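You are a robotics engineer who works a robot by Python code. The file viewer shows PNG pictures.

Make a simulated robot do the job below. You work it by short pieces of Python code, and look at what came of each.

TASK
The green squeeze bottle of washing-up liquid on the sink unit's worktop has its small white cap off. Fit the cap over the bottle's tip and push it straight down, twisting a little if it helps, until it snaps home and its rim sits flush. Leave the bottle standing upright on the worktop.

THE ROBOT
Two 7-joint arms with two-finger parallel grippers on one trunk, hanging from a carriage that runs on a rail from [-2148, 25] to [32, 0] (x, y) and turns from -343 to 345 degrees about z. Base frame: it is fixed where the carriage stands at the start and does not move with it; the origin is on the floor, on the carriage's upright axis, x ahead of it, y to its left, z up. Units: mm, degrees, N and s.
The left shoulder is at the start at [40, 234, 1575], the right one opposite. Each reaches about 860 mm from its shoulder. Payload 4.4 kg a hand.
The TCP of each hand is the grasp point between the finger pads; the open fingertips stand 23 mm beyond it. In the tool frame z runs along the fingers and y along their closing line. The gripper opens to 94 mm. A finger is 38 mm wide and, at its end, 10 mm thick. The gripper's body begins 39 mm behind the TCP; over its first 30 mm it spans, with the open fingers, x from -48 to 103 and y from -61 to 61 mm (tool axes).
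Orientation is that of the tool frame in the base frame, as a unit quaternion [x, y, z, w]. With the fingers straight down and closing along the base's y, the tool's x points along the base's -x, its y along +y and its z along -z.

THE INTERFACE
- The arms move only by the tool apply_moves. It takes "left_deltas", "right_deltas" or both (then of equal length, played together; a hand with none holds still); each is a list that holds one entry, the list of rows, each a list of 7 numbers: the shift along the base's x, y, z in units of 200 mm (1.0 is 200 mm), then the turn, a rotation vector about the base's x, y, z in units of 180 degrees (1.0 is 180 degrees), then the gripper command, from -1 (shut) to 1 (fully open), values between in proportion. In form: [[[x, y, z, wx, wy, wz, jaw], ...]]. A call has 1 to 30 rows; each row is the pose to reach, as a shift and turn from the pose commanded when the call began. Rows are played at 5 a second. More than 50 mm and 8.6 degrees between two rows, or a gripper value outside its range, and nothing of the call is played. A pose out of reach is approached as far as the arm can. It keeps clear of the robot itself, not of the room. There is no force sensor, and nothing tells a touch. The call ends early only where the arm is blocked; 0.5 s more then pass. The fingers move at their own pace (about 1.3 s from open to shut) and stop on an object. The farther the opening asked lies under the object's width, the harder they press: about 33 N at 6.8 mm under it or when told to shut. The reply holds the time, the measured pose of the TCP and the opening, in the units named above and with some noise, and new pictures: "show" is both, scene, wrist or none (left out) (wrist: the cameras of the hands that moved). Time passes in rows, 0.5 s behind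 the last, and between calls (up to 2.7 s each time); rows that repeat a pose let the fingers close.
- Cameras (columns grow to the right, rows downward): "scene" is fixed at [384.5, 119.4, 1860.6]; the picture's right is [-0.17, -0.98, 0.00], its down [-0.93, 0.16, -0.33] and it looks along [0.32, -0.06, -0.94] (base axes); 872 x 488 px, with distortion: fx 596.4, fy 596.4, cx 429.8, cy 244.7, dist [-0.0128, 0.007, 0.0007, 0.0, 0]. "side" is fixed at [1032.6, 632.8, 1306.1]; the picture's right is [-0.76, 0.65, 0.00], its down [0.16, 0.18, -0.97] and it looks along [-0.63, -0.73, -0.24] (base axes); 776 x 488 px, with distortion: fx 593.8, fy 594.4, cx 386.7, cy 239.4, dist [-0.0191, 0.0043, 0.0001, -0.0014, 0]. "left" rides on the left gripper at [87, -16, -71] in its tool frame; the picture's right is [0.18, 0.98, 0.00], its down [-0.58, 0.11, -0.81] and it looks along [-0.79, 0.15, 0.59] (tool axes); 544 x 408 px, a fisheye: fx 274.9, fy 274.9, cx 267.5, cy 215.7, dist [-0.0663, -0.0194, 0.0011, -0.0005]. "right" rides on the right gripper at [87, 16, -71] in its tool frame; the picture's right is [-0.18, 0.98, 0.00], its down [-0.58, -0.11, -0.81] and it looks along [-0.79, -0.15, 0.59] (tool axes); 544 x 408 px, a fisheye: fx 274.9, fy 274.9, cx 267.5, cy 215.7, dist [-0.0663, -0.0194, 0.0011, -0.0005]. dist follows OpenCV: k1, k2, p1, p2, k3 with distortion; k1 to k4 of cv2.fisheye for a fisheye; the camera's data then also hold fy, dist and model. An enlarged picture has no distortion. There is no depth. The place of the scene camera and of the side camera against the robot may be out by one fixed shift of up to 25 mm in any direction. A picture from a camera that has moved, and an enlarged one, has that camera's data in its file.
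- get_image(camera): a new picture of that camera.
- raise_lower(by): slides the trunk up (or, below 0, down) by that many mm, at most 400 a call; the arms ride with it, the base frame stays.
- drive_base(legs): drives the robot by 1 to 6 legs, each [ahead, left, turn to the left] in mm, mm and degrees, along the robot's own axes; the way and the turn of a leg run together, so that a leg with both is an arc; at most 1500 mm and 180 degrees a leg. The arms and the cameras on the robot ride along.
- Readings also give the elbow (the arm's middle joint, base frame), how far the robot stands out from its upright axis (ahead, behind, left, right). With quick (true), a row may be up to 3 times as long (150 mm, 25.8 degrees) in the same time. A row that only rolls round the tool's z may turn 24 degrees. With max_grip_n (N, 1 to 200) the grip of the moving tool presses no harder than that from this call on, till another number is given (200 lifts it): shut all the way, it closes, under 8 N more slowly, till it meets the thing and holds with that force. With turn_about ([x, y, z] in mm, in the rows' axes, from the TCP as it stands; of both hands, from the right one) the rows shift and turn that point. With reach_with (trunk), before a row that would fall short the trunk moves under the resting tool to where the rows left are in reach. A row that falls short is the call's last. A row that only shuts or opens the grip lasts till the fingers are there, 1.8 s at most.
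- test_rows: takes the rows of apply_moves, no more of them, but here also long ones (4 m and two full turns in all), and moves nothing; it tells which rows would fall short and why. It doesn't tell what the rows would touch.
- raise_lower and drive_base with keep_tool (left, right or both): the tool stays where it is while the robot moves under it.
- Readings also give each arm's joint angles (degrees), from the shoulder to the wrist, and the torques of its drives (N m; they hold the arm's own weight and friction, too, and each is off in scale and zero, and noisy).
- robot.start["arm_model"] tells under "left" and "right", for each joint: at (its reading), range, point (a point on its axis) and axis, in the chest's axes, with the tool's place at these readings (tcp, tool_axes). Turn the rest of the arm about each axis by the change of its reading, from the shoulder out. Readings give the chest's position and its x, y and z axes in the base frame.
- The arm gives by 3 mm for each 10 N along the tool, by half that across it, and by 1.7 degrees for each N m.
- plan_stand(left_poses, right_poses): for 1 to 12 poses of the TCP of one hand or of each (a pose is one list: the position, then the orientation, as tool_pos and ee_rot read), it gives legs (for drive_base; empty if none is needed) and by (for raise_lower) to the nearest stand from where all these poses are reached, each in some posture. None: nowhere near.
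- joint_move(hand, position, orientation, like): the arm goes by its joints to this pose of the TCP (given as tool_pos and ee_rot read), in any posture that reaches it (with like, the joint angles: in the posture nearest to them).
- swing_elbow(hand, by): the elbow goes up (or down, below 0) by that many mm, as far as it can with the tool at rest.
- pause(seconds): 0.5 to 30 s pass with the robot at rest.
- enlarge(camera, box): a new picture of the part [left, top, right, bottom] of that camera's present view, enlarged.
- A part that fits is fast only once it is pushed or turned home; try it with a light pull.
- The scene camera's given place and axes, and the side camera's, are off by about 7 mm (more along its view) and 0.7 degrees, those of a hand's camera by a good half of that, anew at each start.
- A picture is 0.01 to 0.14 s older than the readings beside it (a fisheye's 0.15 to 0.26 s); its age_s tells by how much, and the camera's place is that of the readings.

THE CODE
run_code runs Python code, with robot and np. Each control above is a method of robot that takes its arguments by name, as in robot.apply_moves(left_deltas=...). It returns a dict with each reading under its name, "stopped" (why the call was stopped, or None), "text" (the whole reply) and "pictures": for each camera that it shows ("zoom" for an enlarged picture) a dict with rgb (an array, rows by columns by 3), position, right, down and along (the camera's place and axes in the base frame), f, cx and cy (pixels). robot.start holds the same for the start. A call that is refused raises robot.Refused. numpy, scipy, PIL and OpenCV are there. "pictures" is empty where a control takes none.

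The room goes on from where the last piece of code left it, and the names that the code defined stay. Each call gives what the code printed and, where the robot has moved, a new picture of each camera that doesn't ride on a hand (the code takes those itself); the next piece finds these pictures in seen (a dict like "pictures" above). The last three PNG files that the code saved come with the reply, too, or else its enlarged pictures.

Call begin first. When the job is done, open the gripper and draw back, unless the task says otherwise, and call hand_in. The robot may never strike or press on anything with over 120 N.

Request:
begin()

```text
The code runs in /workdir/runs/start0.
clock: 0.0
left_tool_pos: [498.9, 297.4, 1309.2]
left_ee_rot: [-0.001, 1.0, 0.001, 0.0]
left_opening: 94.0
left_joint angles: [56.2, 52.3, -61.3, 105.3, 71.0, -95.8, 46.9]
left_joint torques: [17.71, 5.47, 8.07, 0.75, 0.2, -0.07, -0.11]
left_elbow: [254.5, 513.0, 1449.0]
right_tool_pos: [555.0, -154.2, 1273.8]
right_ee_rot: [0.001, 1.0, 0.0, 0.0]
right_opening: 94.0
right_joint angles: [41.6, 16.7, -35.0, 90.4, 38.0, -115.2, 37.5]
right_joint torques: [18.2, 0.52, 5.24, 7.52, -0.03, 0.08, 0.3]
right_elbow: [303.0, -324.0, 1318.9]
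trunk travel left (down, up): [-712.0, 58.0]
robot x, y, heading: [0.3, -1.1, -0.2]
stands out: [610.0, 94.0, 595.0, 404.0]
chest position: [0.1, 0.3, 1575.4]
chest axes: [[1.0, 0.0, 0.0], [0.0, 1.0, 0.0], [0.0, 0.0, 1.0]]
at 0 s; pictures: scene, side
```

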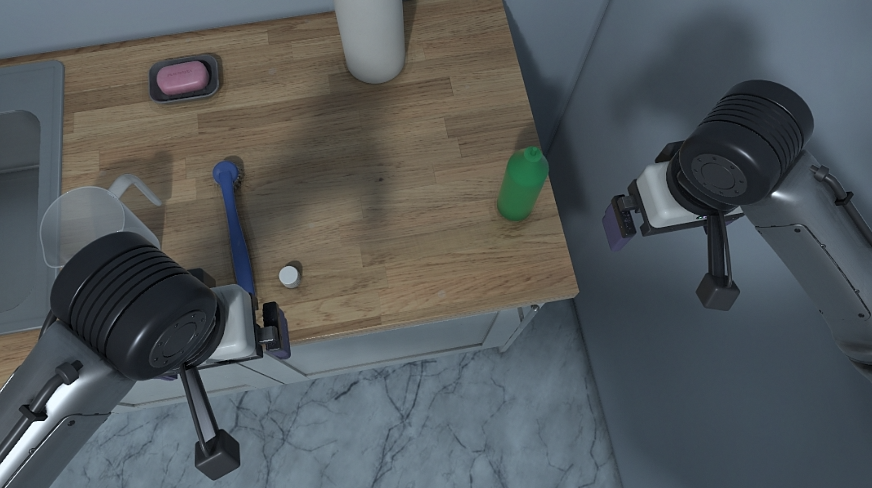

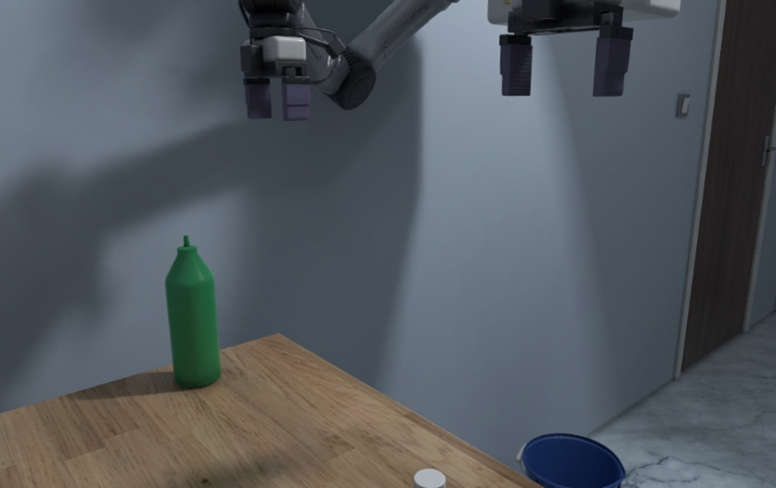

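```python
import numpy as np, json
from PIL import Image
print(robot.start.keys())
for k,v in robot.start.items():
    if k not in ('pictures','text'): print(k, v)
for k,v in robot.start['pictures'].items():
    print(k, {a:b for a,b in v.items() if a!='rgb'})
z1=robot.enlarge(camera='scene',box=[250,240,330,310])
z2=robot.enlarge(camera='side',box=[120,220,270,400])
z3=robot.enlarge(camera='scene',box=[470,130,580,230])
for z in (z1,z2,z3):
    print({a:b for a,b in z['pictures']['zoom'].items() if a!='rgb'}, z['pictures']['zoom']['rgb'].shape)
```

```text
dict_keys(['stopped', 'text', 'clock', 'left_tool_pos', 'left_ee_rot', 'left_opening', 'left_joint angles', 'left_joint torques', 'left_elbow', 'right_tool_pos', 'right_ee_rot', 'right_opening', 'right_joint angles', 'right_joint torques', 'right_elbow', 'trunk travel left (down, up)', 'robot x, y, heading', 'stands out', 'chest position', 'chest axes', 'pictures', 'arm_model'])
stopped None
clock 0.0
left_tool_pos [498.9, 297.4, 1309.2]
left_ee_rot [-0.001, 1.0, 0.001, 0.0]
left_opening 94.0
left_joint angles [56.2, 52.3, -61.3, 105.3, 71.0, -95.8, 46.9]
left_joint torques [17.71, 5.47, 8.07, 0.75, 0.2, -0.07, -0.11]
left_elbow [254.5, 513.0, 1449.0]
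right_tool_pos [555.0, -154.2, 1273.8]
right_ee_rot [0.001, 1.0, 0.0, 0.0]
right_opening 94.0
right_joint angles [41.6, 16.7, -35.0, 90.4, 38.0, -115.2, 37.5]
right_joint torques [18.2, 0.52, 5.24, 7.52, -0.03, 0.08, 0.3]
right_elbow [303.0, -324.0, 1318.9]
trunk travel left (down, up) [-712.0, 58.0]
robot x, y, heading [0.3, -1.1, -0.2]
stands out [610.0, 94.0, 595.0, 404.0]
chest position [0.1, 0.3, 1575.4]
chest axes [[1.0, 0.0, 0.0], [0.0, 1.0, 0.0], [0.0, 0.0, 1.0]]
arm_model {'left': {'at': [56.21, 52.32, -61.34, 105.26, 70.96, -95.83, 46.91], 'range': [[-66.0, 170.0], [-23.0, 147.0], [-147.0, 147.0], [2.0, 144.0], [-164.0, 164.0], [-115.0, 115.0], [-172.0, 172.0]], 'point': [[40.0, 161.4, 0.0], [40.0, 234.3, 0.0], [97.1, 323.3, -38.2], [256.6, 514.0, -126.9], [349.8, 457.9, -126.5], [500.4, 297.2, -104.0], [500.4, 297.2, -159.0]], 'axis': [[0.0, -1.0, 0.0], [0.5561, 0.0, 0.8311], [-0.508, -0.7915, 0.3399], [-0.1725, -0.2931, -0.9404], [-0.6805, 0.7257, -0.1014], [-0.7295, -0.684, 0.0002], [0.0003, 0.0, 1.0]], 'slides': [False, False, False, False, False, False, False], 'tcp': [500.3, 297.2, -266.0], 'tool_axes': [[-1.0, -0.0012, 0.0003], [-0.0012, 1.0, 0.0], [-0.0003, 0.0, -1.0]]}, 'right': {'at': [41.58, 16.75, -34.97, 90.39, 37.98, -115.17, 37.49], 'range': [[-66.0, 170.0], [-23.0, 147.0], [-147.0, 147.0], [2.0, 144.0], [-164.0, 164.0], [-115.0, 115.0], [-172.0, 172.0]], 'point': [[40.0, -161.4, 0.0], [40.0, -234.4, 0.0], [111.4, -266.7, -80.5], [300.6, -325.1, -255.1], [395.4, -276.6, -233.1], [554.4, -154.7, -139.0], [554.4, -154.7, -194.0]], 'axis': [[0.0, -1.0, 0.0], [-0.748, 0.0, -0.6636], [0.6355, -0.2882, -0.7163], [0.272, -0.7847, 0.557], [0.7183, 0.5507, 0.4251], [0.6085, -0.7936, 0.0], [-0.0001, 0.0, -1.0]], 'slides': [False, False, False, False, False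, False, False], 'tcp': [554.4, -154.7, -301.0], 'tool_axes': [[-1.0, 0.0001, 0.0001], [0.0001, 1.0, 0.0], [-0.0001, 0.0, -1.0]]}}
scene {'position': array([ 384.5,  119.4, 1860.6]), 'right': array([-0.1738, -0.9848,  0.    ]), 'down': array([-0.9304,  0.1642, -0.3278]), 'along': array([ 0.3228, -0.057 , -0.9448]), 'f': 596.4, 'cx': 429.8, 'cy': 244.7, 'fy': 596.4, 'dist': array([-0.0128,  0.007 ,  0.0007,  0.    ,  0.    ]), 'model': 'radial', 'age_s': 0.042}
right {'position': array([ 468.5, -137.4, 1344. ]), 'right': array([0.1839, 0.983 , 0.    ]), 'down': array([ 0.5818, -0.1089,  0.806 ]), 'along': array([ 0.7922, -0.1482, -0.5919]), 'f': 274.9, 'cx': 267.5, 'cy': 215.7, 'fy': 274.9, 'dist': array([-0.0663, -0.0194,  0.0011, -0.0005]), 'model': 'fisheye', 'age_s': 0.194}
left {'position': array([ 414.1,  280.1, 1380.8]), 'right': array([-0.1868,  0.9824,  0.0011]), 'down': array([0.5819, 0.1098, 0.8058]), 'along': array([ 0.7916,  0.1511, -0.5921]), 'f': 274.9, 'cx': 267.5, 'cy': 215.7, 'fy': 274.9, 'dist': array([-0.0663, -0.0194,  0.0011, -0.0005]), 'model': 'fisheye', 'age_s': 0.214}
side {'position': array([1032.6,  632.8, 1306.1]), 'right': array([-0.7562,  0.6544,  0.    ]), 'down': array([ 0.1596,  0.1844, -0.9698]), 'along': array([-0.6346, -0.7333, -0.2439]), 'f': 593.8, 'cx': 386.7, 'cy': 239.4, 'fy': 594.4, 'dist': array([-0.0191,  0.0043,  0.0001, -0.0014,  0.    ]), 'model': 'radial', 'age_s': 0.024}
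{'position': array([ 384.5,  119.4, 1860.6]), 'right': array([-0.1738, -0.9848,  0.    ]), 'down': array([-0.9304,  0.1642, -0.3278]), 'along': array([ 0.3228, -0.057 , -0.9448]), 'f': 4146.6, 'cx': 1408.5, 'cy': 32.9, 'age_s': 0.042} (487, 872, 3)
{'position': array([1032.6,  632.8, 1306.1]), 'right': array([-0.7562,  0.6544,  0.    ]), 'down': array([ 0.1596,  0.1844, -0.9698]), 'along': array([-0.6346, -0.7333, -0.2439]), 'f': 1603.7, 'cx': 906.7, 'cy': 52.5, 'age_s': 0.024} (487, 776, 3)
{'position': array([ 384.5,  119.4, 1860.6]), 'right': array([-0.1738, -0.9848,  0.    ]), 'down': array([-0.9304,  0.1642, -0.3278]), 'along': array([ 0.3228, -0.057 , -0.9448]), 'f': 2902.3, 'cx': -27.9, 'cy': 558.9, 'age_s': 0.042} (487, 872, 3)
at 0 s; pictures: 002_zoom.png, 003_zoom.png, 004_zoom.png
```

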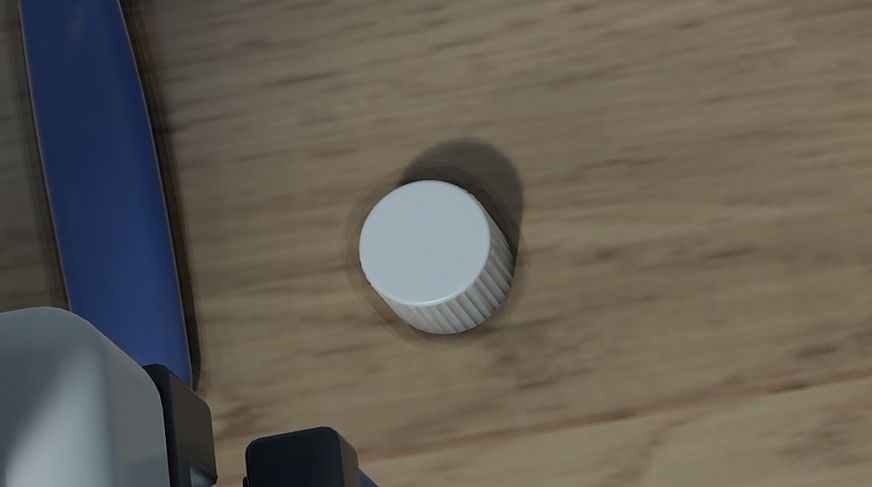

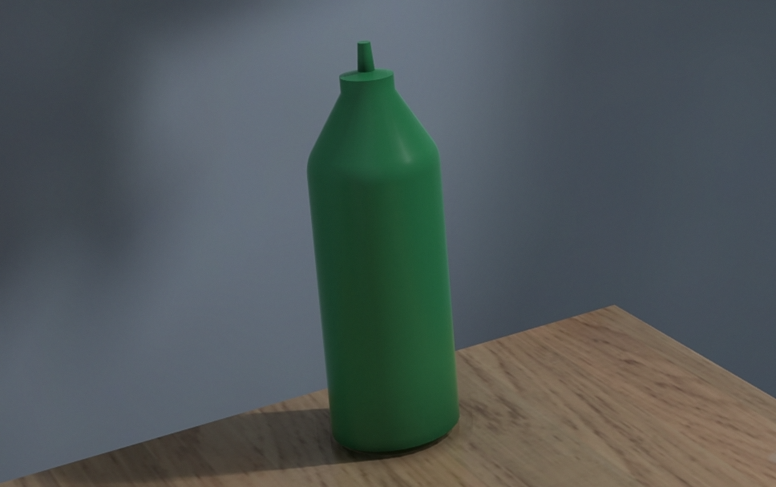

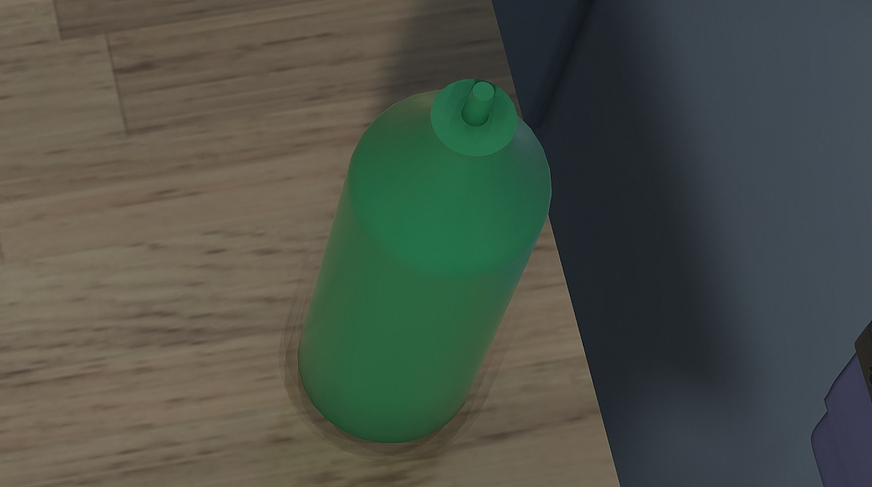

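```python
import cv2
from scipy.spatial.transform import Rotation as R
def ray(p,u,v):
    f=p['f']; fy=p.get('fy',f)
    K=np.array([[f,0,p['cx']],[0,fy,p['cy']],[0,0,1.]])
    pt=np.array([[[u,v]]],float)
    m=p.get('model')
    if m=='fisheye': x,y=cv2.fisheye.undistortPoints(pt,K,np.array(p['dist'],float))[0,0]
    elif m=='radial': x,y=cv2.undistortPoints(pt,K,np.array(p['dist'],float))[0,0]
    else: x,y=(u-p['cx'])/f,(v-p['cy'])/fy
    d=x*np.array(p['right'])+y*np.array(p['down'])+np.array(p['along'])
    return np.array(p['position'],float),d/np.linalg.norm(d)
def tri(rays):
    A=np.zeros((3,3));b=np.zeros(3)
    for o,d in rays:
        M=np.eye(3)-np.outer(d,d);A+=M;b+=M@o
    x=np.linalg.solve(A,b)
    return x,[float(np.linalg.norm((np.eye(3)-np.outer(d,d))@(x-o))) for o,d in rays]
def onz(r,z):
    o,d=r;return o+d*(z-o[2])/d[2]
def proj(p,X):
    X=np.atleast_2d(np.array(X,float))-np.array(p['position'])
    c=np.stack([X@np.array(p['right']),X@np.array(p['down']),X@np.array(p['along'])],1)
    f=p['f']; fy=p.get('fy',f)
    K=np.array([[f,0,p['cx']],[0,fy,p['cy']],[0,0,1.]])
    m=p.get('model')
    if m=='fisheye': return cv2.fisheye.projectPoints(c[None],np.zeros(3),np.zeros(3),K,np.array(p['dist'],float))[0][0]
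    if m=='radial': return cv2.projectPoints(c,np.zeros(3),np.zeros(3),K,np.array(p['dist'],float))[0][:,0]
    return np.stack([f*c[:,0]/c[:,2]+p['cx'],fy*c[:,1]/c[:,2]+p['cy']],1)
def save(p,name,s=1):
    im=Image.fromarray(np.asarray(p['rgb'],np.uint8))
    if s!=1: im=im.resize((int(im.width*s),int(im.height*s)),Image.LANCZOS)
    im.save(name)
np.set_printoptions(precision=2,suppress=True)
Z1,Z2,Z3=[z['pictures']['zoom'] for z in (z1,z2,z3)]
S=robot.start['pictures']
print('tip',tri([ray(Z2,364,42),ray(Z3,483,91)]))
print('neck',tri([ray(Z2,366,75),ray(Z3,474,117)]))
print('cap top',tri([ray(Z1,425,242),ray(S['side'],430,478)]))
print('corner',tri([ray(S['scene'],578,292),ray(Z2,615,305)]))
save(S['left'],'l.png',1.5);save(S['right'],'r.png',1.5)
```

```text
tip (array([ 746.55,  -90.9 , 1127.2 ]), [1.5446987879494114, 1.544698787949726])
neck (array([ 746.84,  -91.06, 1111.08]), [1.5048450647579779, 1.5048450647581402])
cap top (array([684.19, 293.45, 953.25]), [0.5813893620630899, 0.5813893620631879])
corner (array([ 581.26, -157.52,  926.35]), [1.5671651509454034, 1.56716515094554])
at 0 s; pictures: l.png, r.png
```

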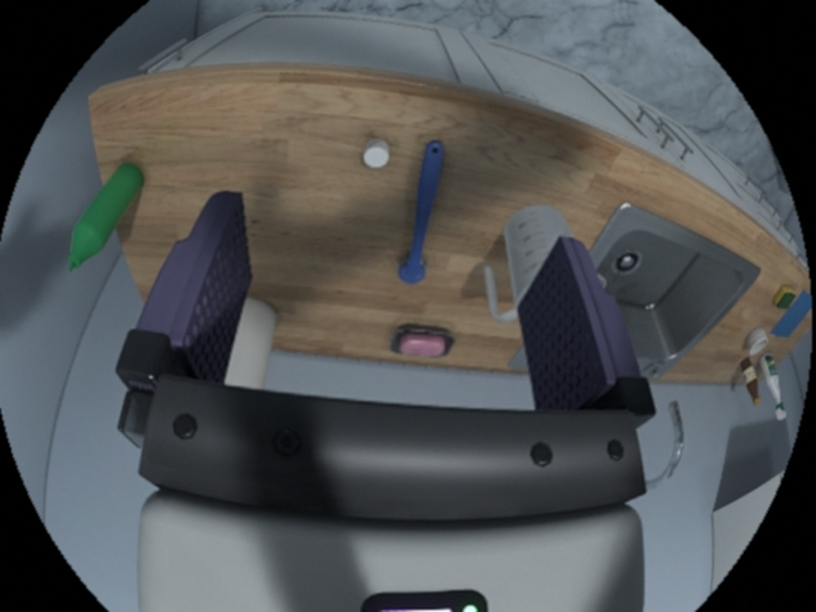

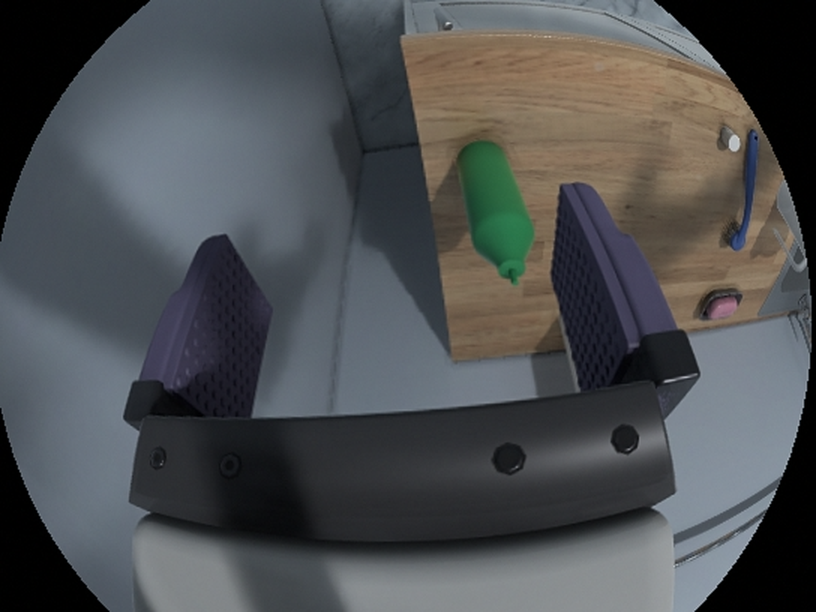

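```python
sc=S['scene']
for uv in [(578,310),(600,395),(620,485)]: print('floor/wall',onz(ray(sc,*uv),0))
for uv in [(578,292),(505,5),(300,342),(0,372),(100,43),(320,12)]: print('top',onz(ray(sc,*uv),926))
print('brush',onz(ray(sc,245,290),935),onz(ray(sc,227,172),945))
print('roll',onz(ray(sc,376,60),926))
print('tip via wrist',tri([ray(S['left'],69/1.5,268/1.5),ray(S['right'],516/1.5,283/1.5)]))
print('cap via wrist',tri([ray(S['left'],376/1.5,156/1.5),ray(S['right'],733/1.5,143/1.5)]))
print('corner via wrist',tri([ray(S['left'],90/1.5,96/1.5),ray(S['right'],402/1.5,37/1.5)]))
q=[0,1,0,0]
for kw in [dict(left_poses=[[684,293,955]+q,[684,293,1200]+q,[747,-91,1200]+q,[747,-91,1120]+q]),
           dict(right_poses=[[684,293,955]+q,[684,293,1200]+q,[747,-91,1200]+q,[747,-91,1120]+q]),
           dict(left_poses=[[684,293,955]+q,[684,293,1100]+q]),
           dict(left_poses=[[747,-91,1200]+q,[747,-91,1120]+q])]:
    try:
        r=robot.plan_stand(**kw);print(r['text'])
    except robot.Refused as e: print(e)
```

```text
floor/wall [ 721.6  -419.25    0.  ]
floor/wall [ 454.1  -418.42    0.  ]
floor/wall [ 197.36 -408.34    0.  ]
top [ 582.61 -158.7   926.  ]
top [1161.78 -165.45  926.  ]
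top [579.98 291.92 926.  ]
top [614.23 755.89 926.  ]
top [1209.68  606.46  926.  ]
top [1207.49  188.69  926.  ]
brush [676.61 368.5  935.  ] [886.15 380.89 945.  ]
roll [1079.78   98.38  926.  ]
tip via wrist (array([ 737.92,  -87.04, 1111.2 ]), [1.3089029967488253, 1.308902996748884])
cap via wrist (array([674.33, 298.31, 937.34]), [1.7389639552382907, 1.7389639552381173])
corner via wrist (array([ 567.76, -153.06,  910.05]), [6.5522343995507235, 6.552234399550673])
legs: [[0.0, 0.0, -60.0]]
by: -200.0
legs: [[0.0, 0.0, 90.0]]
by: -300.0
legs: [[0.0, 0.0, -30.0]]
by: -300.0
legs: [[0.0, 0.0, -60.0]]
by: -200.0
at 0 s; pictures: scene, side
```

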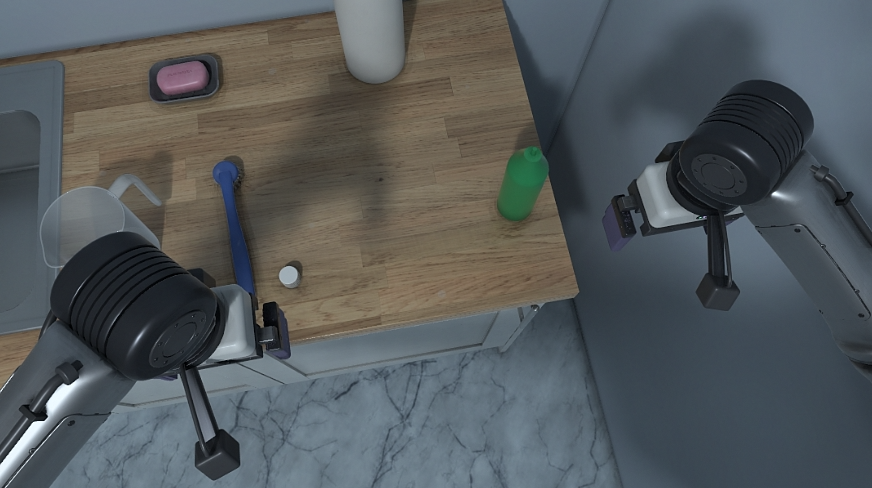

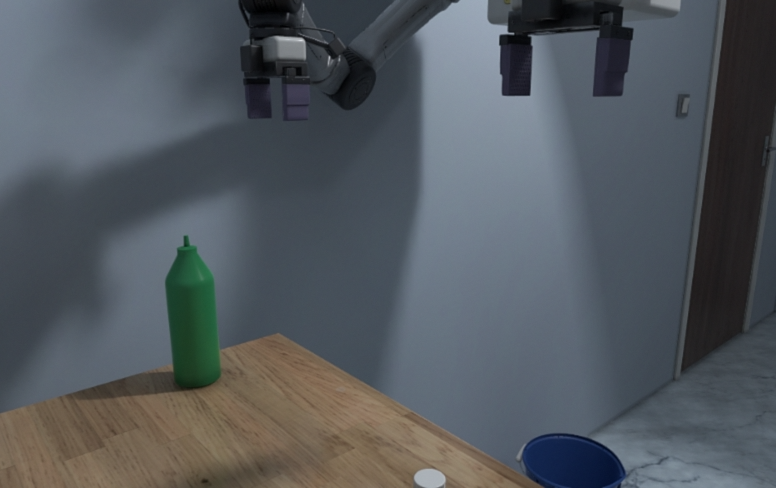

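```python
def brief(r):
    for k in ['clock','stopped','left_tool_pos','left_ee_rot','left_opening','left_elbow','right_tool_pos','right_ee_rot','right_opening','right_elbow','right_joint angles','right_joint torques','robot x, y, heading','chest position','stands out']:
        if k in r: print(k,r[k])
r=robot.drive_base(legs=[[0,0,55]])
print(r['text'])
```

```text
clock: 2.7
left_tool_pos: [37.3, 582.1, 1309.5]
left_ee_rot: [-0.467, 0.884, 0.0, 0.0]
left_opening: 94.0
left_joint angles: [56.2, 52.4, -61.3, 105.3, 71.0, -95.8, 46.9]
left_joint torques: [17.24, 5.45, 8.39, 0.42, 0.36, -0.1, -0.1]
left_elbow: [-279.8, 504.6, 1446.5]
right_tool_pos: [441.3, 369.3, 1274.3]
right_ee_rot: [-0.465, 0.885, -0.001, 0.0]
right_opening: 94.0
right_joint angles: [41.6, 16.7, -35.0, 90.4, 38.0, -115.2, 37.5]
right_joint torques: [18.29, 0.72, 5.42, 7.77, -0.01, 0.16, 0.28]
right_elbow: [436.2, 63.9, 1318.7]
trunk travel left (down, up): [-712.0, 58.0]
robot x, y, heading: [1.3, -0.7, 55.6]
stands out: [610.0, 94.0, 596.0, 403.0]
chest position: [-0.1, 0.4, 1575.4]
chest axes: [[0.5654, 0.8248, -0.0001], [-0.8248, 0.5654, 0.0003], [0.0003, -0.0002, 1.0]]
at 3 s; pictures: scene, side
```

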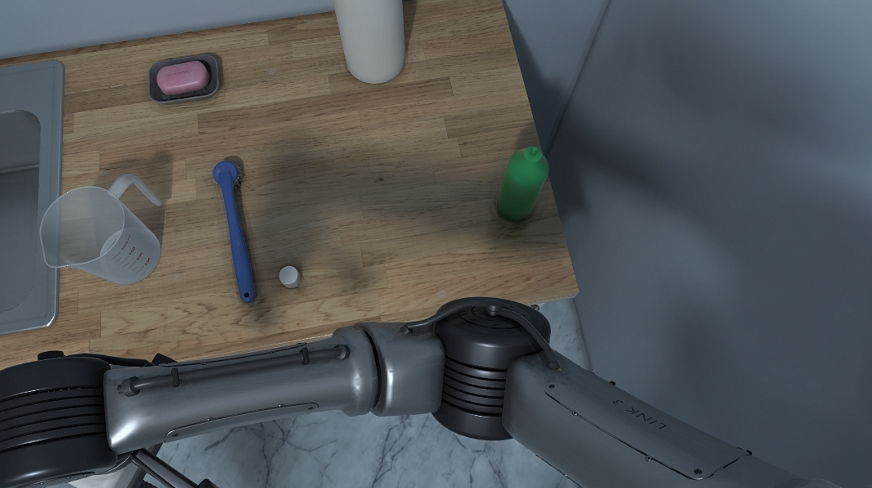

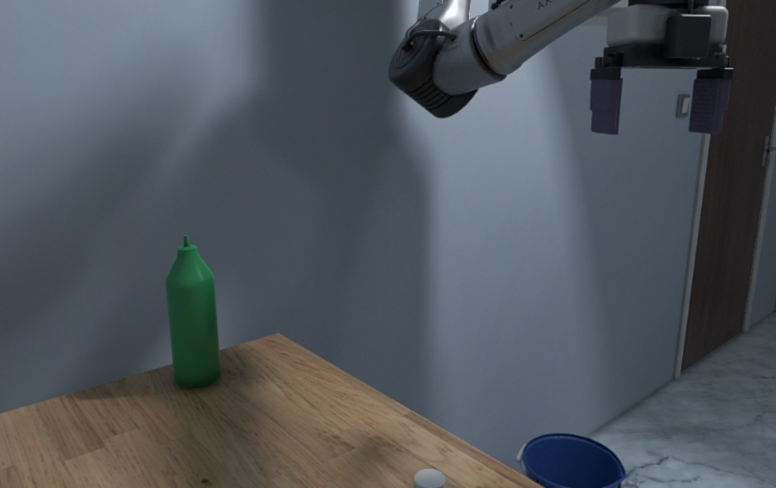

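```python
cmd={}
def sync(r,h):
    cmd[h]=dict(p=np.array(r[h+'_tool_pos'],float),R=R.from_quat(r[h+'_ee_rot']),j=cmd.get(h,{}).get('j',1.0))
sync(r,'left');sync(r,'right')
def Rdown(yaw): return R.from_euler('z',yaw,degrees=True)*R.from_quat([0,1,0,0])
def mkrows(h,p=None,Rt=None,j=None,step=30,astep=6,hold=0):
    c=cmd[h]
    p=c['p'] if p is None else np.array(p,float)
    Rt=c['R'] if Rt is None else Rt
    j=c['j'] if j is None else j
    d=p-c['p']; w=(Rt*c['R'].inv()).as_rotvec(degrees=True)
    n=int(max(1,np.ceil(np.linalg.norm(d)/step),np.ceil(np.linalg.norm(w)/astep)))
    rows=[[*map(float,d*k/n/200),*map(float,w*k/n/180),float(j)] for k in range(1,n+1)]
    rows+= [rows[-1]]*hold
    return rows,p,Rt,j
def test(h,**kw):
    rows,*_=mkrows(h,**kw)
    t=robot.test_rows(**{h+'_deltas':[rows]});print(t['text']);return t
def move(h,p=None,Rt=None,j=None,step=30,astep=6,hold=0,show='none',quiet=False,**kw):
    global last
    rows,p,Rt,j=mkrows(h,p,Rt,j,step,astep,hold)
    assert len(rows)<=30,len(rows)
    a={h+'_deltas':[rows]}
    if show!='none': a['show']=show
    r=robot.apply_moves(**a,**kw)
    cmd[h]=dict(p=p,R=Rt,j=j);last=r
    e=np.array(r[h+'_tool_pos'])-p
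    er=(R.from_quat(r[h+'_ee_rot'])*Rt.inv()).as_rotvec(degrees=True)
    if not quiet: print(h,'pos',r[h+'_tool_pos'],'err',e,'rot err',er,'open',r[h+'_opening'],'elbow',r[h+'_elbow'],'stopped',r['stopped'])
    if r['stopped']: print(r['text'])
    return r
def jaw(mm): return mm/47-1
test('right',p=[660,298,1274],Rt=Rdown(0))
r=move('right',p=[660,298,1274],Rt=Rdown(0))
print(r['text'])
```

```text
every row is in reach
right pos [658.9, 299.9, 1273.7] err [-1.1  1.9 -0.3] rot err [0.   0.23 0.  ] open 94.0 elbow [526.4, 9.3, 1386.7] stopped None
clock: 5.7
left_tool_pos: [38.0, 580.7, 1309.5]
left_ee_rot: [-0.467, 0.884, 0.0, 0.0]
left_opening: 94.0
left_joint angles: [56.3, 52.3, -61.3, 105.3, 71.0, -95.9, 46.9]
left_joint torques: [17.9, 5.25, 8.37, 1.26, 0.34, -0.03, -0.15]
left_elbow: [-277.1, 503.7, 1449.7]
right_tool_pos: [658.9, 299.9, 1273.7]
right_ee_rot: [0.0, 1.0, 0.0, -0.002]
right_opening: 94.0
right_joint angles: [50.1, 34.2, -34.9, 69.0, 48.8, -101.9, 69.6]
right_joint torques: [20.15, 5.59, 6.07, 6.54, -0.08, 0.08, 0.34]
right_elbow: [526.4, 9.3, 1386.7]
right joints allow a turn about the tool's z of: [160.0, -250.0]
trunk travel left (down, up): [-712.0, 58.0]
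robot x, y, heading: [1.3, -0.7, 55.5]
stands out: [682.0, 94.0, 595.0, 511.0]
chest position: [0.3, 0.6, 1575.3]
chest axes: [[0.5665, 0.8241, 0.0001], [-0.8241, 0.5665, 0.0001], [0.0, -0.0001, 1.0]]
at 6 s; pictures: scene, side
```

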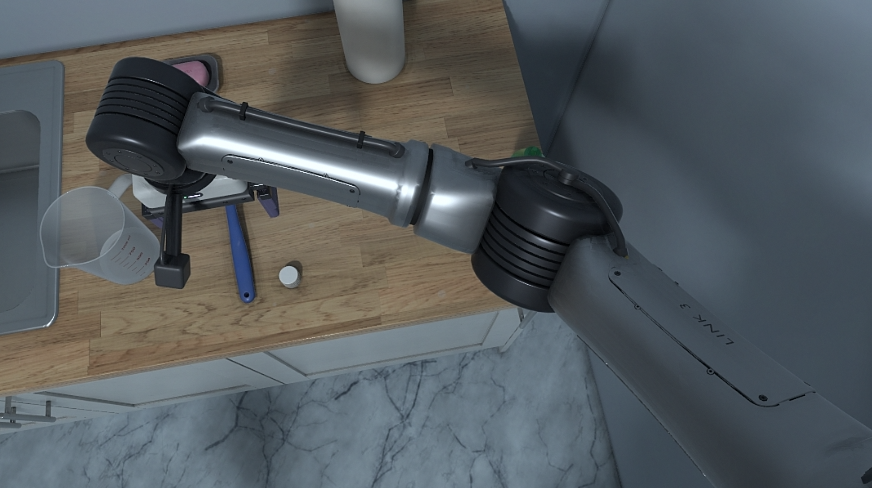

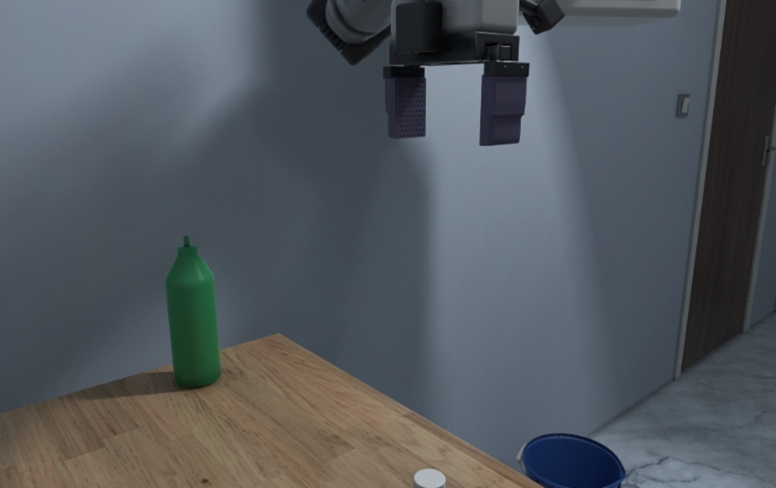

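```python
r=robot.raise_lower(by=-220)
brief(r)
cmd['right']['p']=cmd['right']['p']+[0,0,-220]; cmd['left']['p']=cmd['left']['p']+[0,0,-220]
g=robot.get_image(camera='right');P1=g['pictures']['right'];save(P1,'r.png',1.5)
print(proj(P1,[674,298,937]))
u,v=proj(P1,[674,298,925])[0]
z=robot.enlarge(camera='right',box=[int(u-50),int(max(0,v-38)),int(u+50),int(max(0,v-38))+76]);C1=z['pictures']['zoom'];save(C1,'c1.png')
print({a:b for a,b in C1.items() if a!='rgb'})
```

```text
clock 9.0
stopped None
left_tool_pos [39.0, 580.2, 1089.0]
left_ee_rot [-0.467, 0.884, 0.0, 0.0]
left_opening 94.0
left_elbow [-279.6, 501.5, 1228.4]
right_tool_pos [660.2, 299.9, 1054.0]
right_ee_rot [0.0, 1.0, -0.001, -0.002]
right_opening 94.0
right_elbow [529.2, 7.9, 1176.2]
right_joint angles [50.4, 34.5, -36.1, 68.7, 49.6, -101.1, 69.9]
right_joint torques [19.29, 5.52, 6.32, 6.67, -0.02, 0.17, 0.3]
robot x, y, heading [1.3, -0.7, 55.5]
chest position [-0.1, 0.7, 1358.7]
stands out [682.0, 94.0, 595.0, 512.0]
[[269.08  98.06]]
{'position': array([ 572.9,  315.8, 1124.1]), 'right': array([ 0.18,  0.98, -0.  ]), 'down': array([ 0.58, -0.11,  0.8 ]), 'along': array([ 0.79, -0.15, -0.59]), 'f': 1246.8, 'cx': 263.2, 'cy': 919.4, 'age_s': 0.193}
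at 9 s; pictures: scene, side, r.png, c1.png
```

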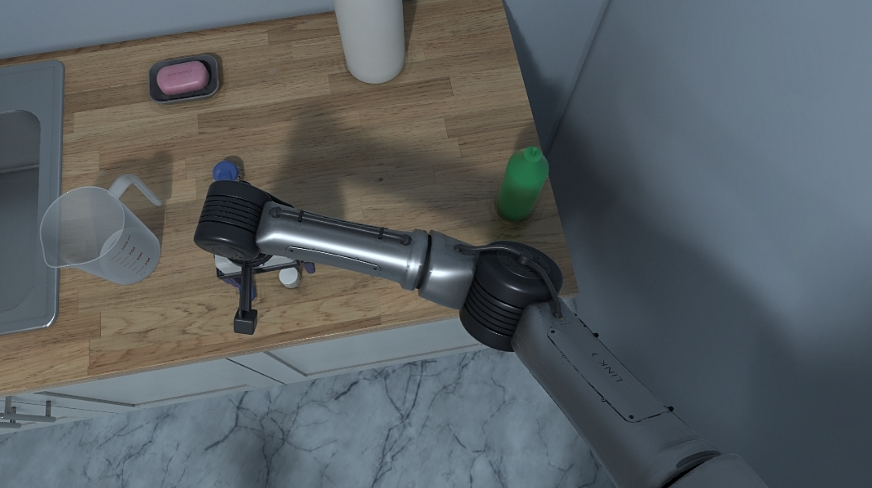

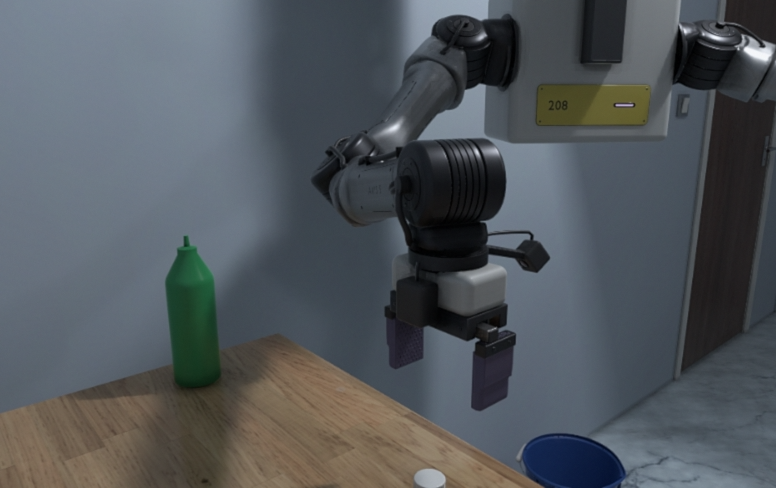

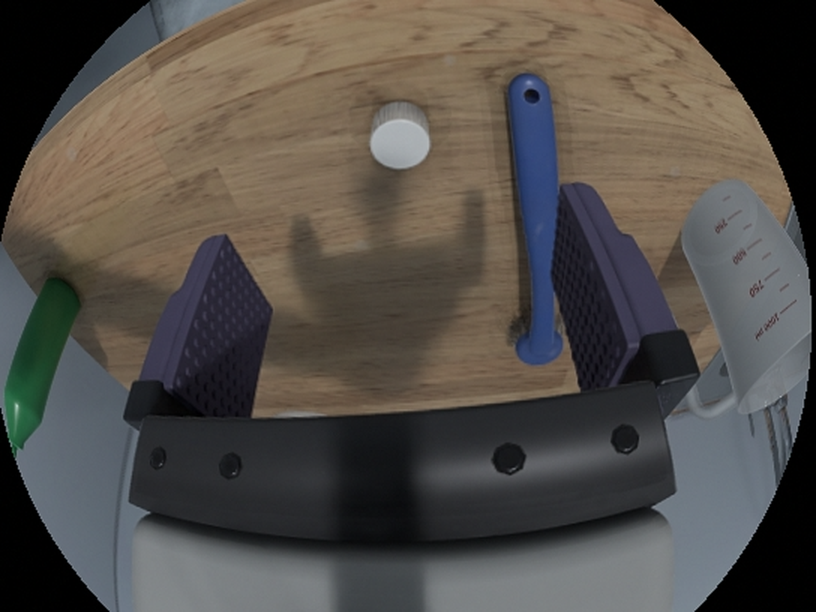

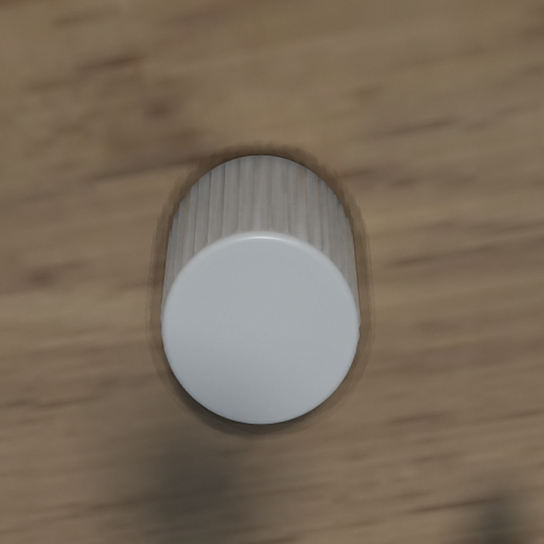

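```python
def zoom_at(cam,X,half,name=None,asp=1.0):
    g=robot.get_image(camera=cam)['pictures'][cam]
    u,v=proj(g,X)[0];H,W=g['rgb'].shape[:2]
    hw=half*asp
    l=int(np.clip(u-hw,0,W-2*hw));t=int(np.clip(v-half,0,H-2*half))
    z=robot.enlarge(camera=cam,box=[l,t,int(l+2*hw),int(t+2*half)])['pictures']['zoom']
    if name: save(z,name)
    return z
print(onz(ray(C1,260.5,328),937))
r=move('right',p=[700,298,1010],j=jaw(60),hold=2)
C2=zoom_at('right',[674,298,925],50,'c2.png')
r=move('right',p=[674,298,985],hold=2)
C3=zoom_at('right',[674,298,925],50,'c3.png')
```

```text
[671.49 296.8  937.  ]
right pos [698.5, 299.6, 1009.8] err [-1.5  1.6 -0.2] rot err [-0.11  0.23  0.11] open 59.9 elbow [521.0, 27.7, 1178.2] stopped None
right pos [671.9, 300.4, 984.7] err [-2.1  2.4 -0.3] rot err [-0.11  0.11  0.  ] open 59.9 elbow [513.3, 14.5, 1158.9] stopped None
at 11 s; pictures: scene, side, c2.png, c3.png
```

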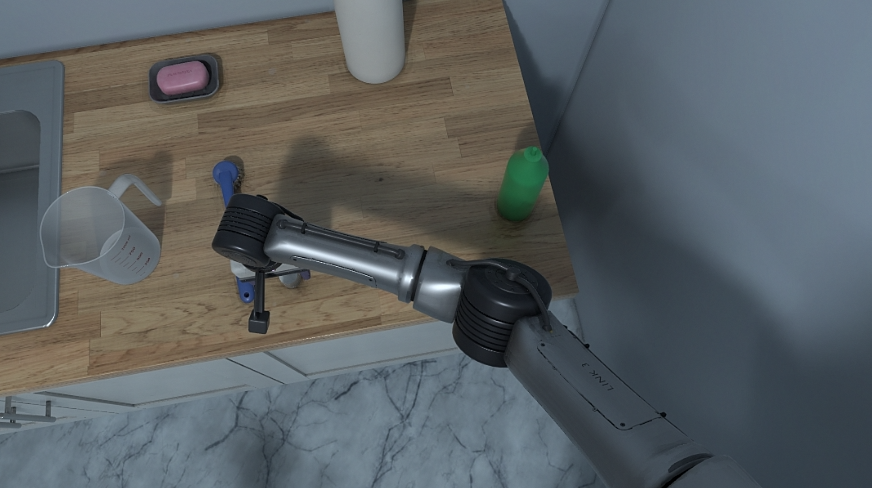

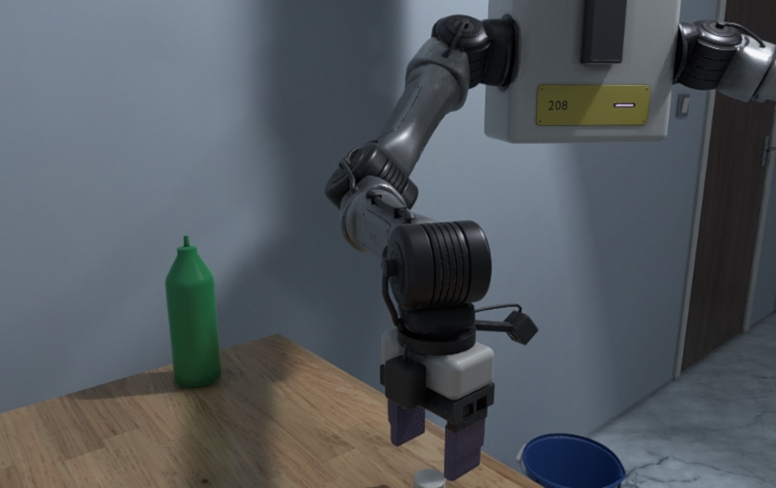

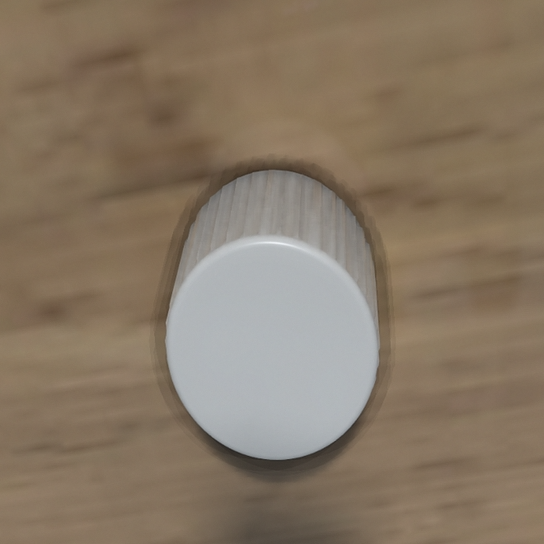

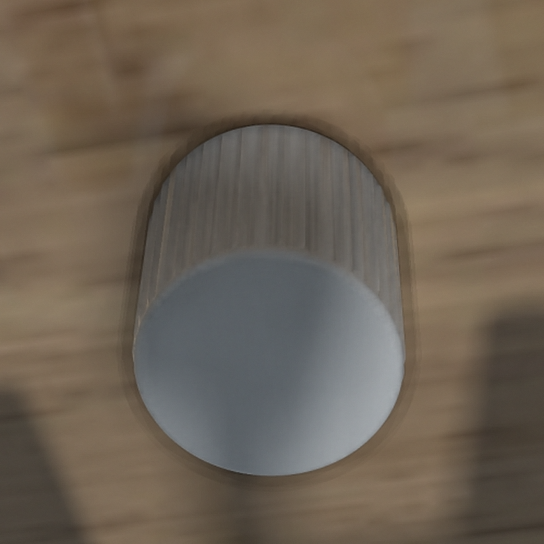

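```python
from scipy.optimize import least_squares
top={1:[(162,325),(359,325),(261,231),(262,424)],2:[(166,340),(379,350),(268,236),(274,460)],3:[(133,355),(404,365),(269,248),(270,475)]}
bot={1:[(260,155),(200,180),(320,178)],2:[(273,170),(215,193),(330,192)],3:[(272,125),(190,153),(352,153)]}
Cs={1:C1,2:C2,3:C3}
def res(x):
    o=[]
    for k,c in Cs.items():
        for uv in top[k]: o.append(np.linalg.norm(onz(ray(c,*uv),x[2])[:2]-x[:2])-x[3])
        for uv in bot[k]: o.append(np.linalg.norm(onz(ray(c,*uv),x[4])[:2]-x[:2])-x[3])
    return o
s=least_squares(res,[672,297,937,15,910]);print(s.x,np.array(s.fun))
for k,c in Cs.items():
    f=lambda x:[np.linalg.norm(onz(ray(c,*uv),s.x[2])[:2]-x[:2])-x[2] for uv in top[k]]
    print(k,least_squares(f,[672,297,15]).x,c['position'])
g=robot.get_image(camera='right');P=g['pictures']['right'];save(P,'r.png',1.5);print(g['text'])
# where the fingertips' corners should be in the picture
tp=np.array(last['right_tool_pos'])
pts=[tp+[sx*19,sy*30,-23] for sx in(-1,1) for sy in(-1,1)]
print(proj(P,pts)*1.5)
```

```text
[671.27 297.38 940.67  15.04 916.1 ] [ 0.45 -0.57  0.71 -0.82  0.66  0.65  0.11 -0.32  0.41 -0.29  0.4  -0.26
 -0.35 -0.27 -0.2   0.21 -0.26  0.41 -0.27 -0.4  -0.01]
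1 [670.43 297.01  14.93] [ 572.9  315.8 1124.1]
2 [671.68 297.66  15.11] [ 612.   316.4 1080.2]
3 [671.65 297.51  15.09] [ 587.2  317.  1055.3]
taken
[[287.04 215.21]
 [493.3  183.64]
 [326.01 296.  ]
 [496.57 275.48]]
at 11 s; pictures: r.png
```

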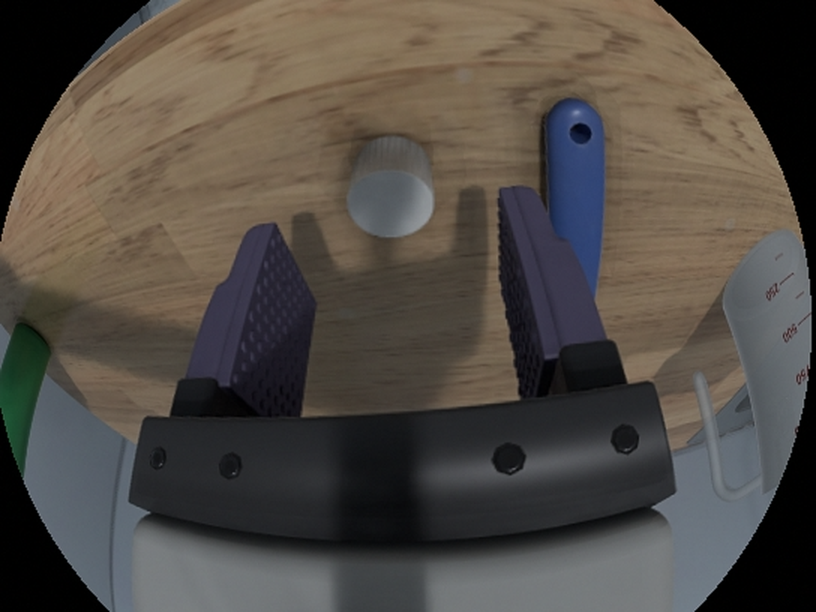

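```python
# my commanded pose is off the readings by about (-1.6,+1.9,-0.3): fold that in
cmd['right']['p']=cmd['right']['p']+[-1.6,1.9,-0.3]
r=move('right',p=[671.5,297.5,964],j=jaw(54),step=12,hold=2)
C4=zoom_at('right',[671.5,297.5,930],90,'c4.png')
zs=robot.enlarge(camera='side',box=[365,405,495,487])['pictures']['zoom'];save(zs,'s.png')
```

```text
right pos [671.5, 297.6, 963.1] err [ 0.   0.1 -0.9] rot err [0.   0.23 0.  ] open 53.9 elbow [508.5, 19.1, 1150.7] stopped None
at 12 s; pictures: scene, side, c4.png, s.png
```

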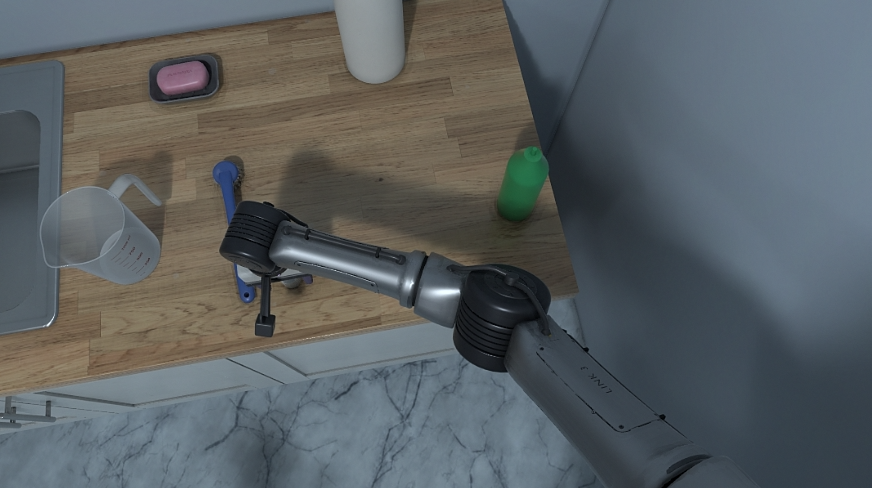

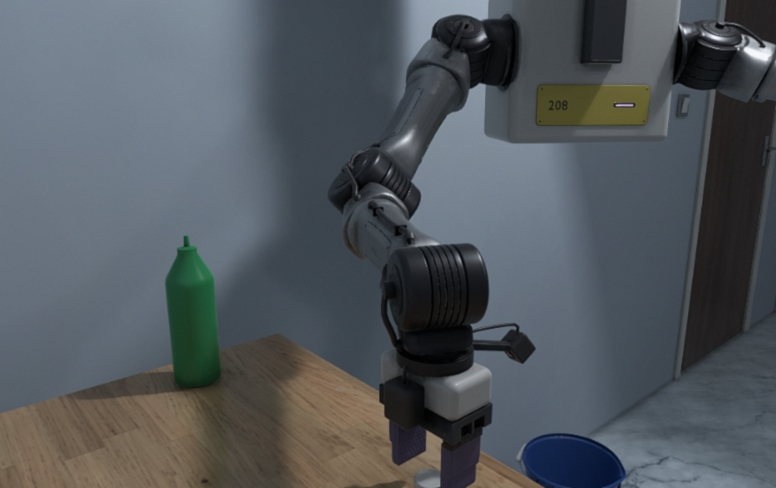

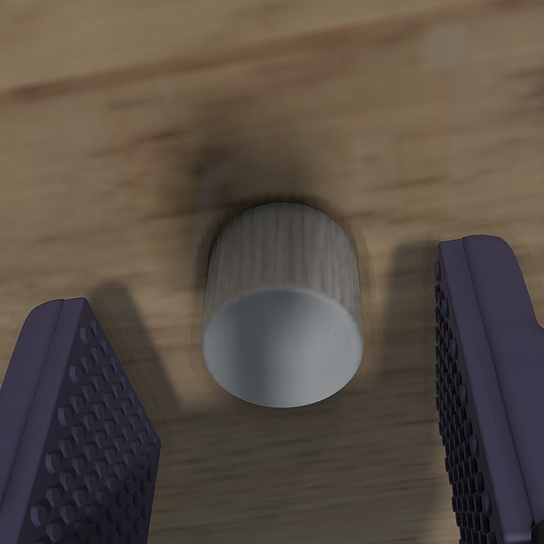

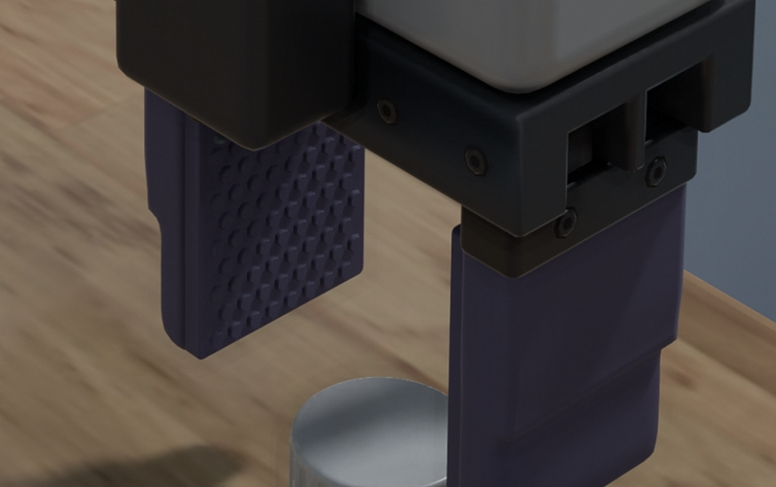

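```python
tp=np.array([671.5,297.6,963.3])
cA=tri([ray(zs,202,358),ray(C4,161,443)]);cB=tri([ray(zs,363,272),ray(C4,86,297)])
print(cA,cB)
# shift each camera so that the corners fall on the model, then triangulate the cap top
def shift_for(p,pairs):
    sh=[]
    for uv,X in pairs:
        o,d=ray(p,*uv);v=np.array(X)-o;sh.append(v-d*(v@d))
    print(np.array(sh));return np.mean(sh,0)
A=tp+[19,-28.5,-23];B=tp+[-19,-28.5,-23];Cc=tp+[-19,28.5,-23]
ss=shift_for(zs,[((202,358),A),((363,272),B)])
sw=shift_for(C4,[((161,443),A),((86,297),B),((439,241),Cc)])
o1,d1=ray(zs,374,433);o2,d2=ray(C4,283,349)
print(tri([(o1+ss,d1),(o2+sw,d2)]))
```

```text
(array([691.55, 263.58, 947.9 ]), [7.003408340713554, 7.003408340713659]) (array([653.39, 263.33, 947.28]), [7.276843488342706, 7.276843488342687])
[[ -1.55  11.82 -11.02]
 [ -2.04  12.07 -10.59]]
[[-1.25  0.9  -1.9 ]
 [-0.52  1.04 -0.91]
 [-0.55 -1.2  -0.55]]
(array([676.35, 296.99, 934.09]), [1.1748164000148822, 1.1748164000147876])
at 12 s; pictures: none, as the robot has not moved
```

```python
o1,d1=ray(zs,385,437);print(tri([(o1+ss,d1),(o2+sw,d2)]))
r=move('right',p=[673.5,297.3,945],j=jaw(44),step=7,hold=2)
C5=zoom_at('right',[673,297.5,930],90,'c5.png')
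r=move('right',j=-1,max_grip_n=12,hold=6)
r=move('right',j=-1,max_grip_n=200,hold=3)
C6=zoom_at('right',[673,297.5,930],90,'c6.png')
```

```text
(array([675.65, 297.79, 934.11]), [0.2889316509955198, 0.2889316509954665])
right pos [674.3, 297.2, 945.2] err [ 0.8 -0.1  0.2] rot err [-0.11  0.23  0.  ] open 44.0 elbow [501.9, 21.2, 1147.4] stopped None
right pos [674.3, 297.3, 945.3] err [0.8 0.  0.3] rot err [-0.11  0.23  0.  ] open 29.9 elbow [501.9, 21.2, 1147.4] stopped None
right pos [674.3, 297.3, 945.3] err [0.8 0.  0.3] rot err [-0.11  0.23  0.  ] open 29.2 elbow [501.9, 21.2, 1147.4] stopped None
at 17 s; pictures: scene, side, c5.png, c6.png
```

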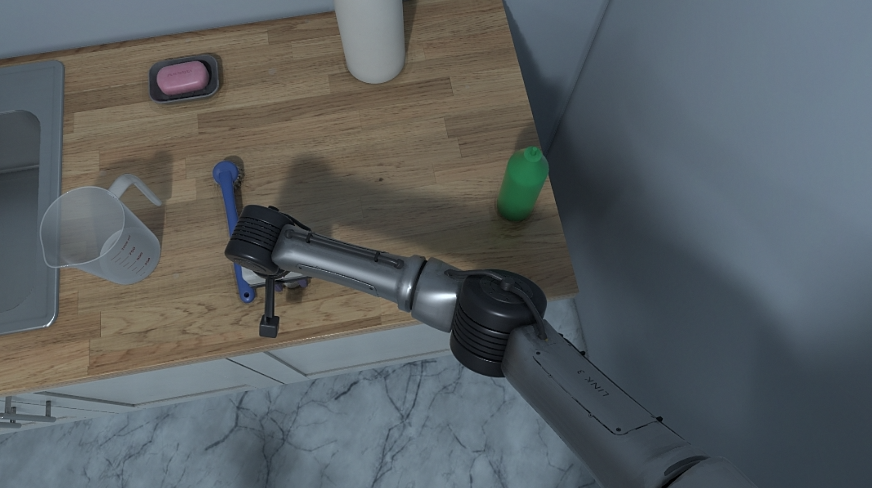

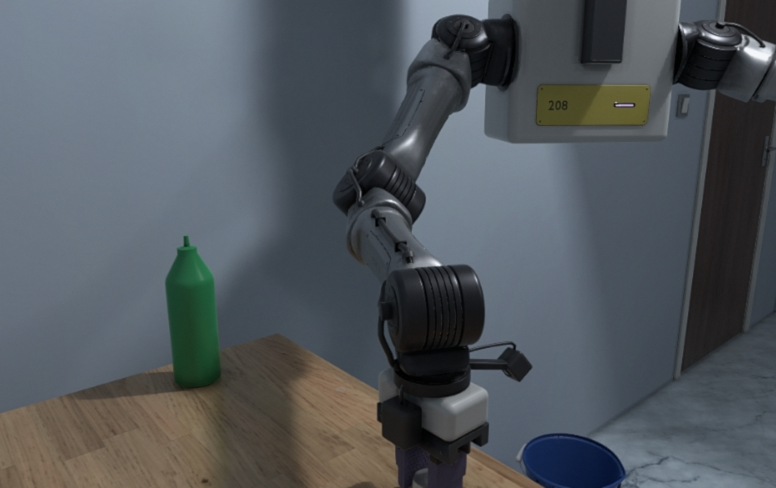

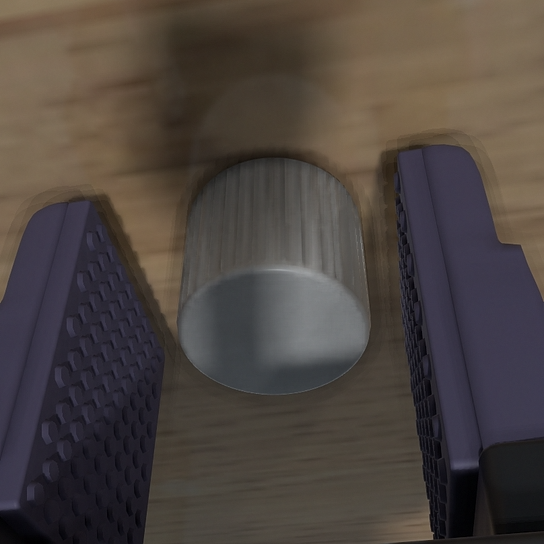

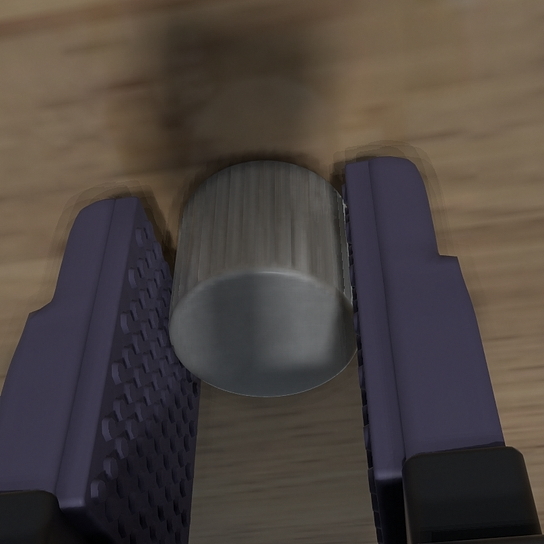

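```python
r=move('right',p=[673.5,297.3,975],step=10)
r=move('right',p=[673.5,280,1170],step=30,hold=2)
C7=zoom_at('right',np.array(r['right_tool_pos'])+[0,0,-15],90,'c7.png')
zs2=zoom_at('side',np.array(r['right_tool_pos'])+[9,-6,-5],45,'s.png',asp=1.59)
```

```text
right pos [675.6, 297.1, 976.6] err [ 2.1 -0.2  1.6] rot err [0.   0.11 0.11] open 29.2 elbow [510.2, 15.1, 1153.5] stopped None
right pos [671.8, 279.9, 1171.1] err [-1.7 -0.1  1.1] rot err [0.   0.11 0.11] open 29.2 elbow [563.3, -12.6, 1240.6] stopped None
at 19 s; pictures: scene, side, c7.png, s.png
```

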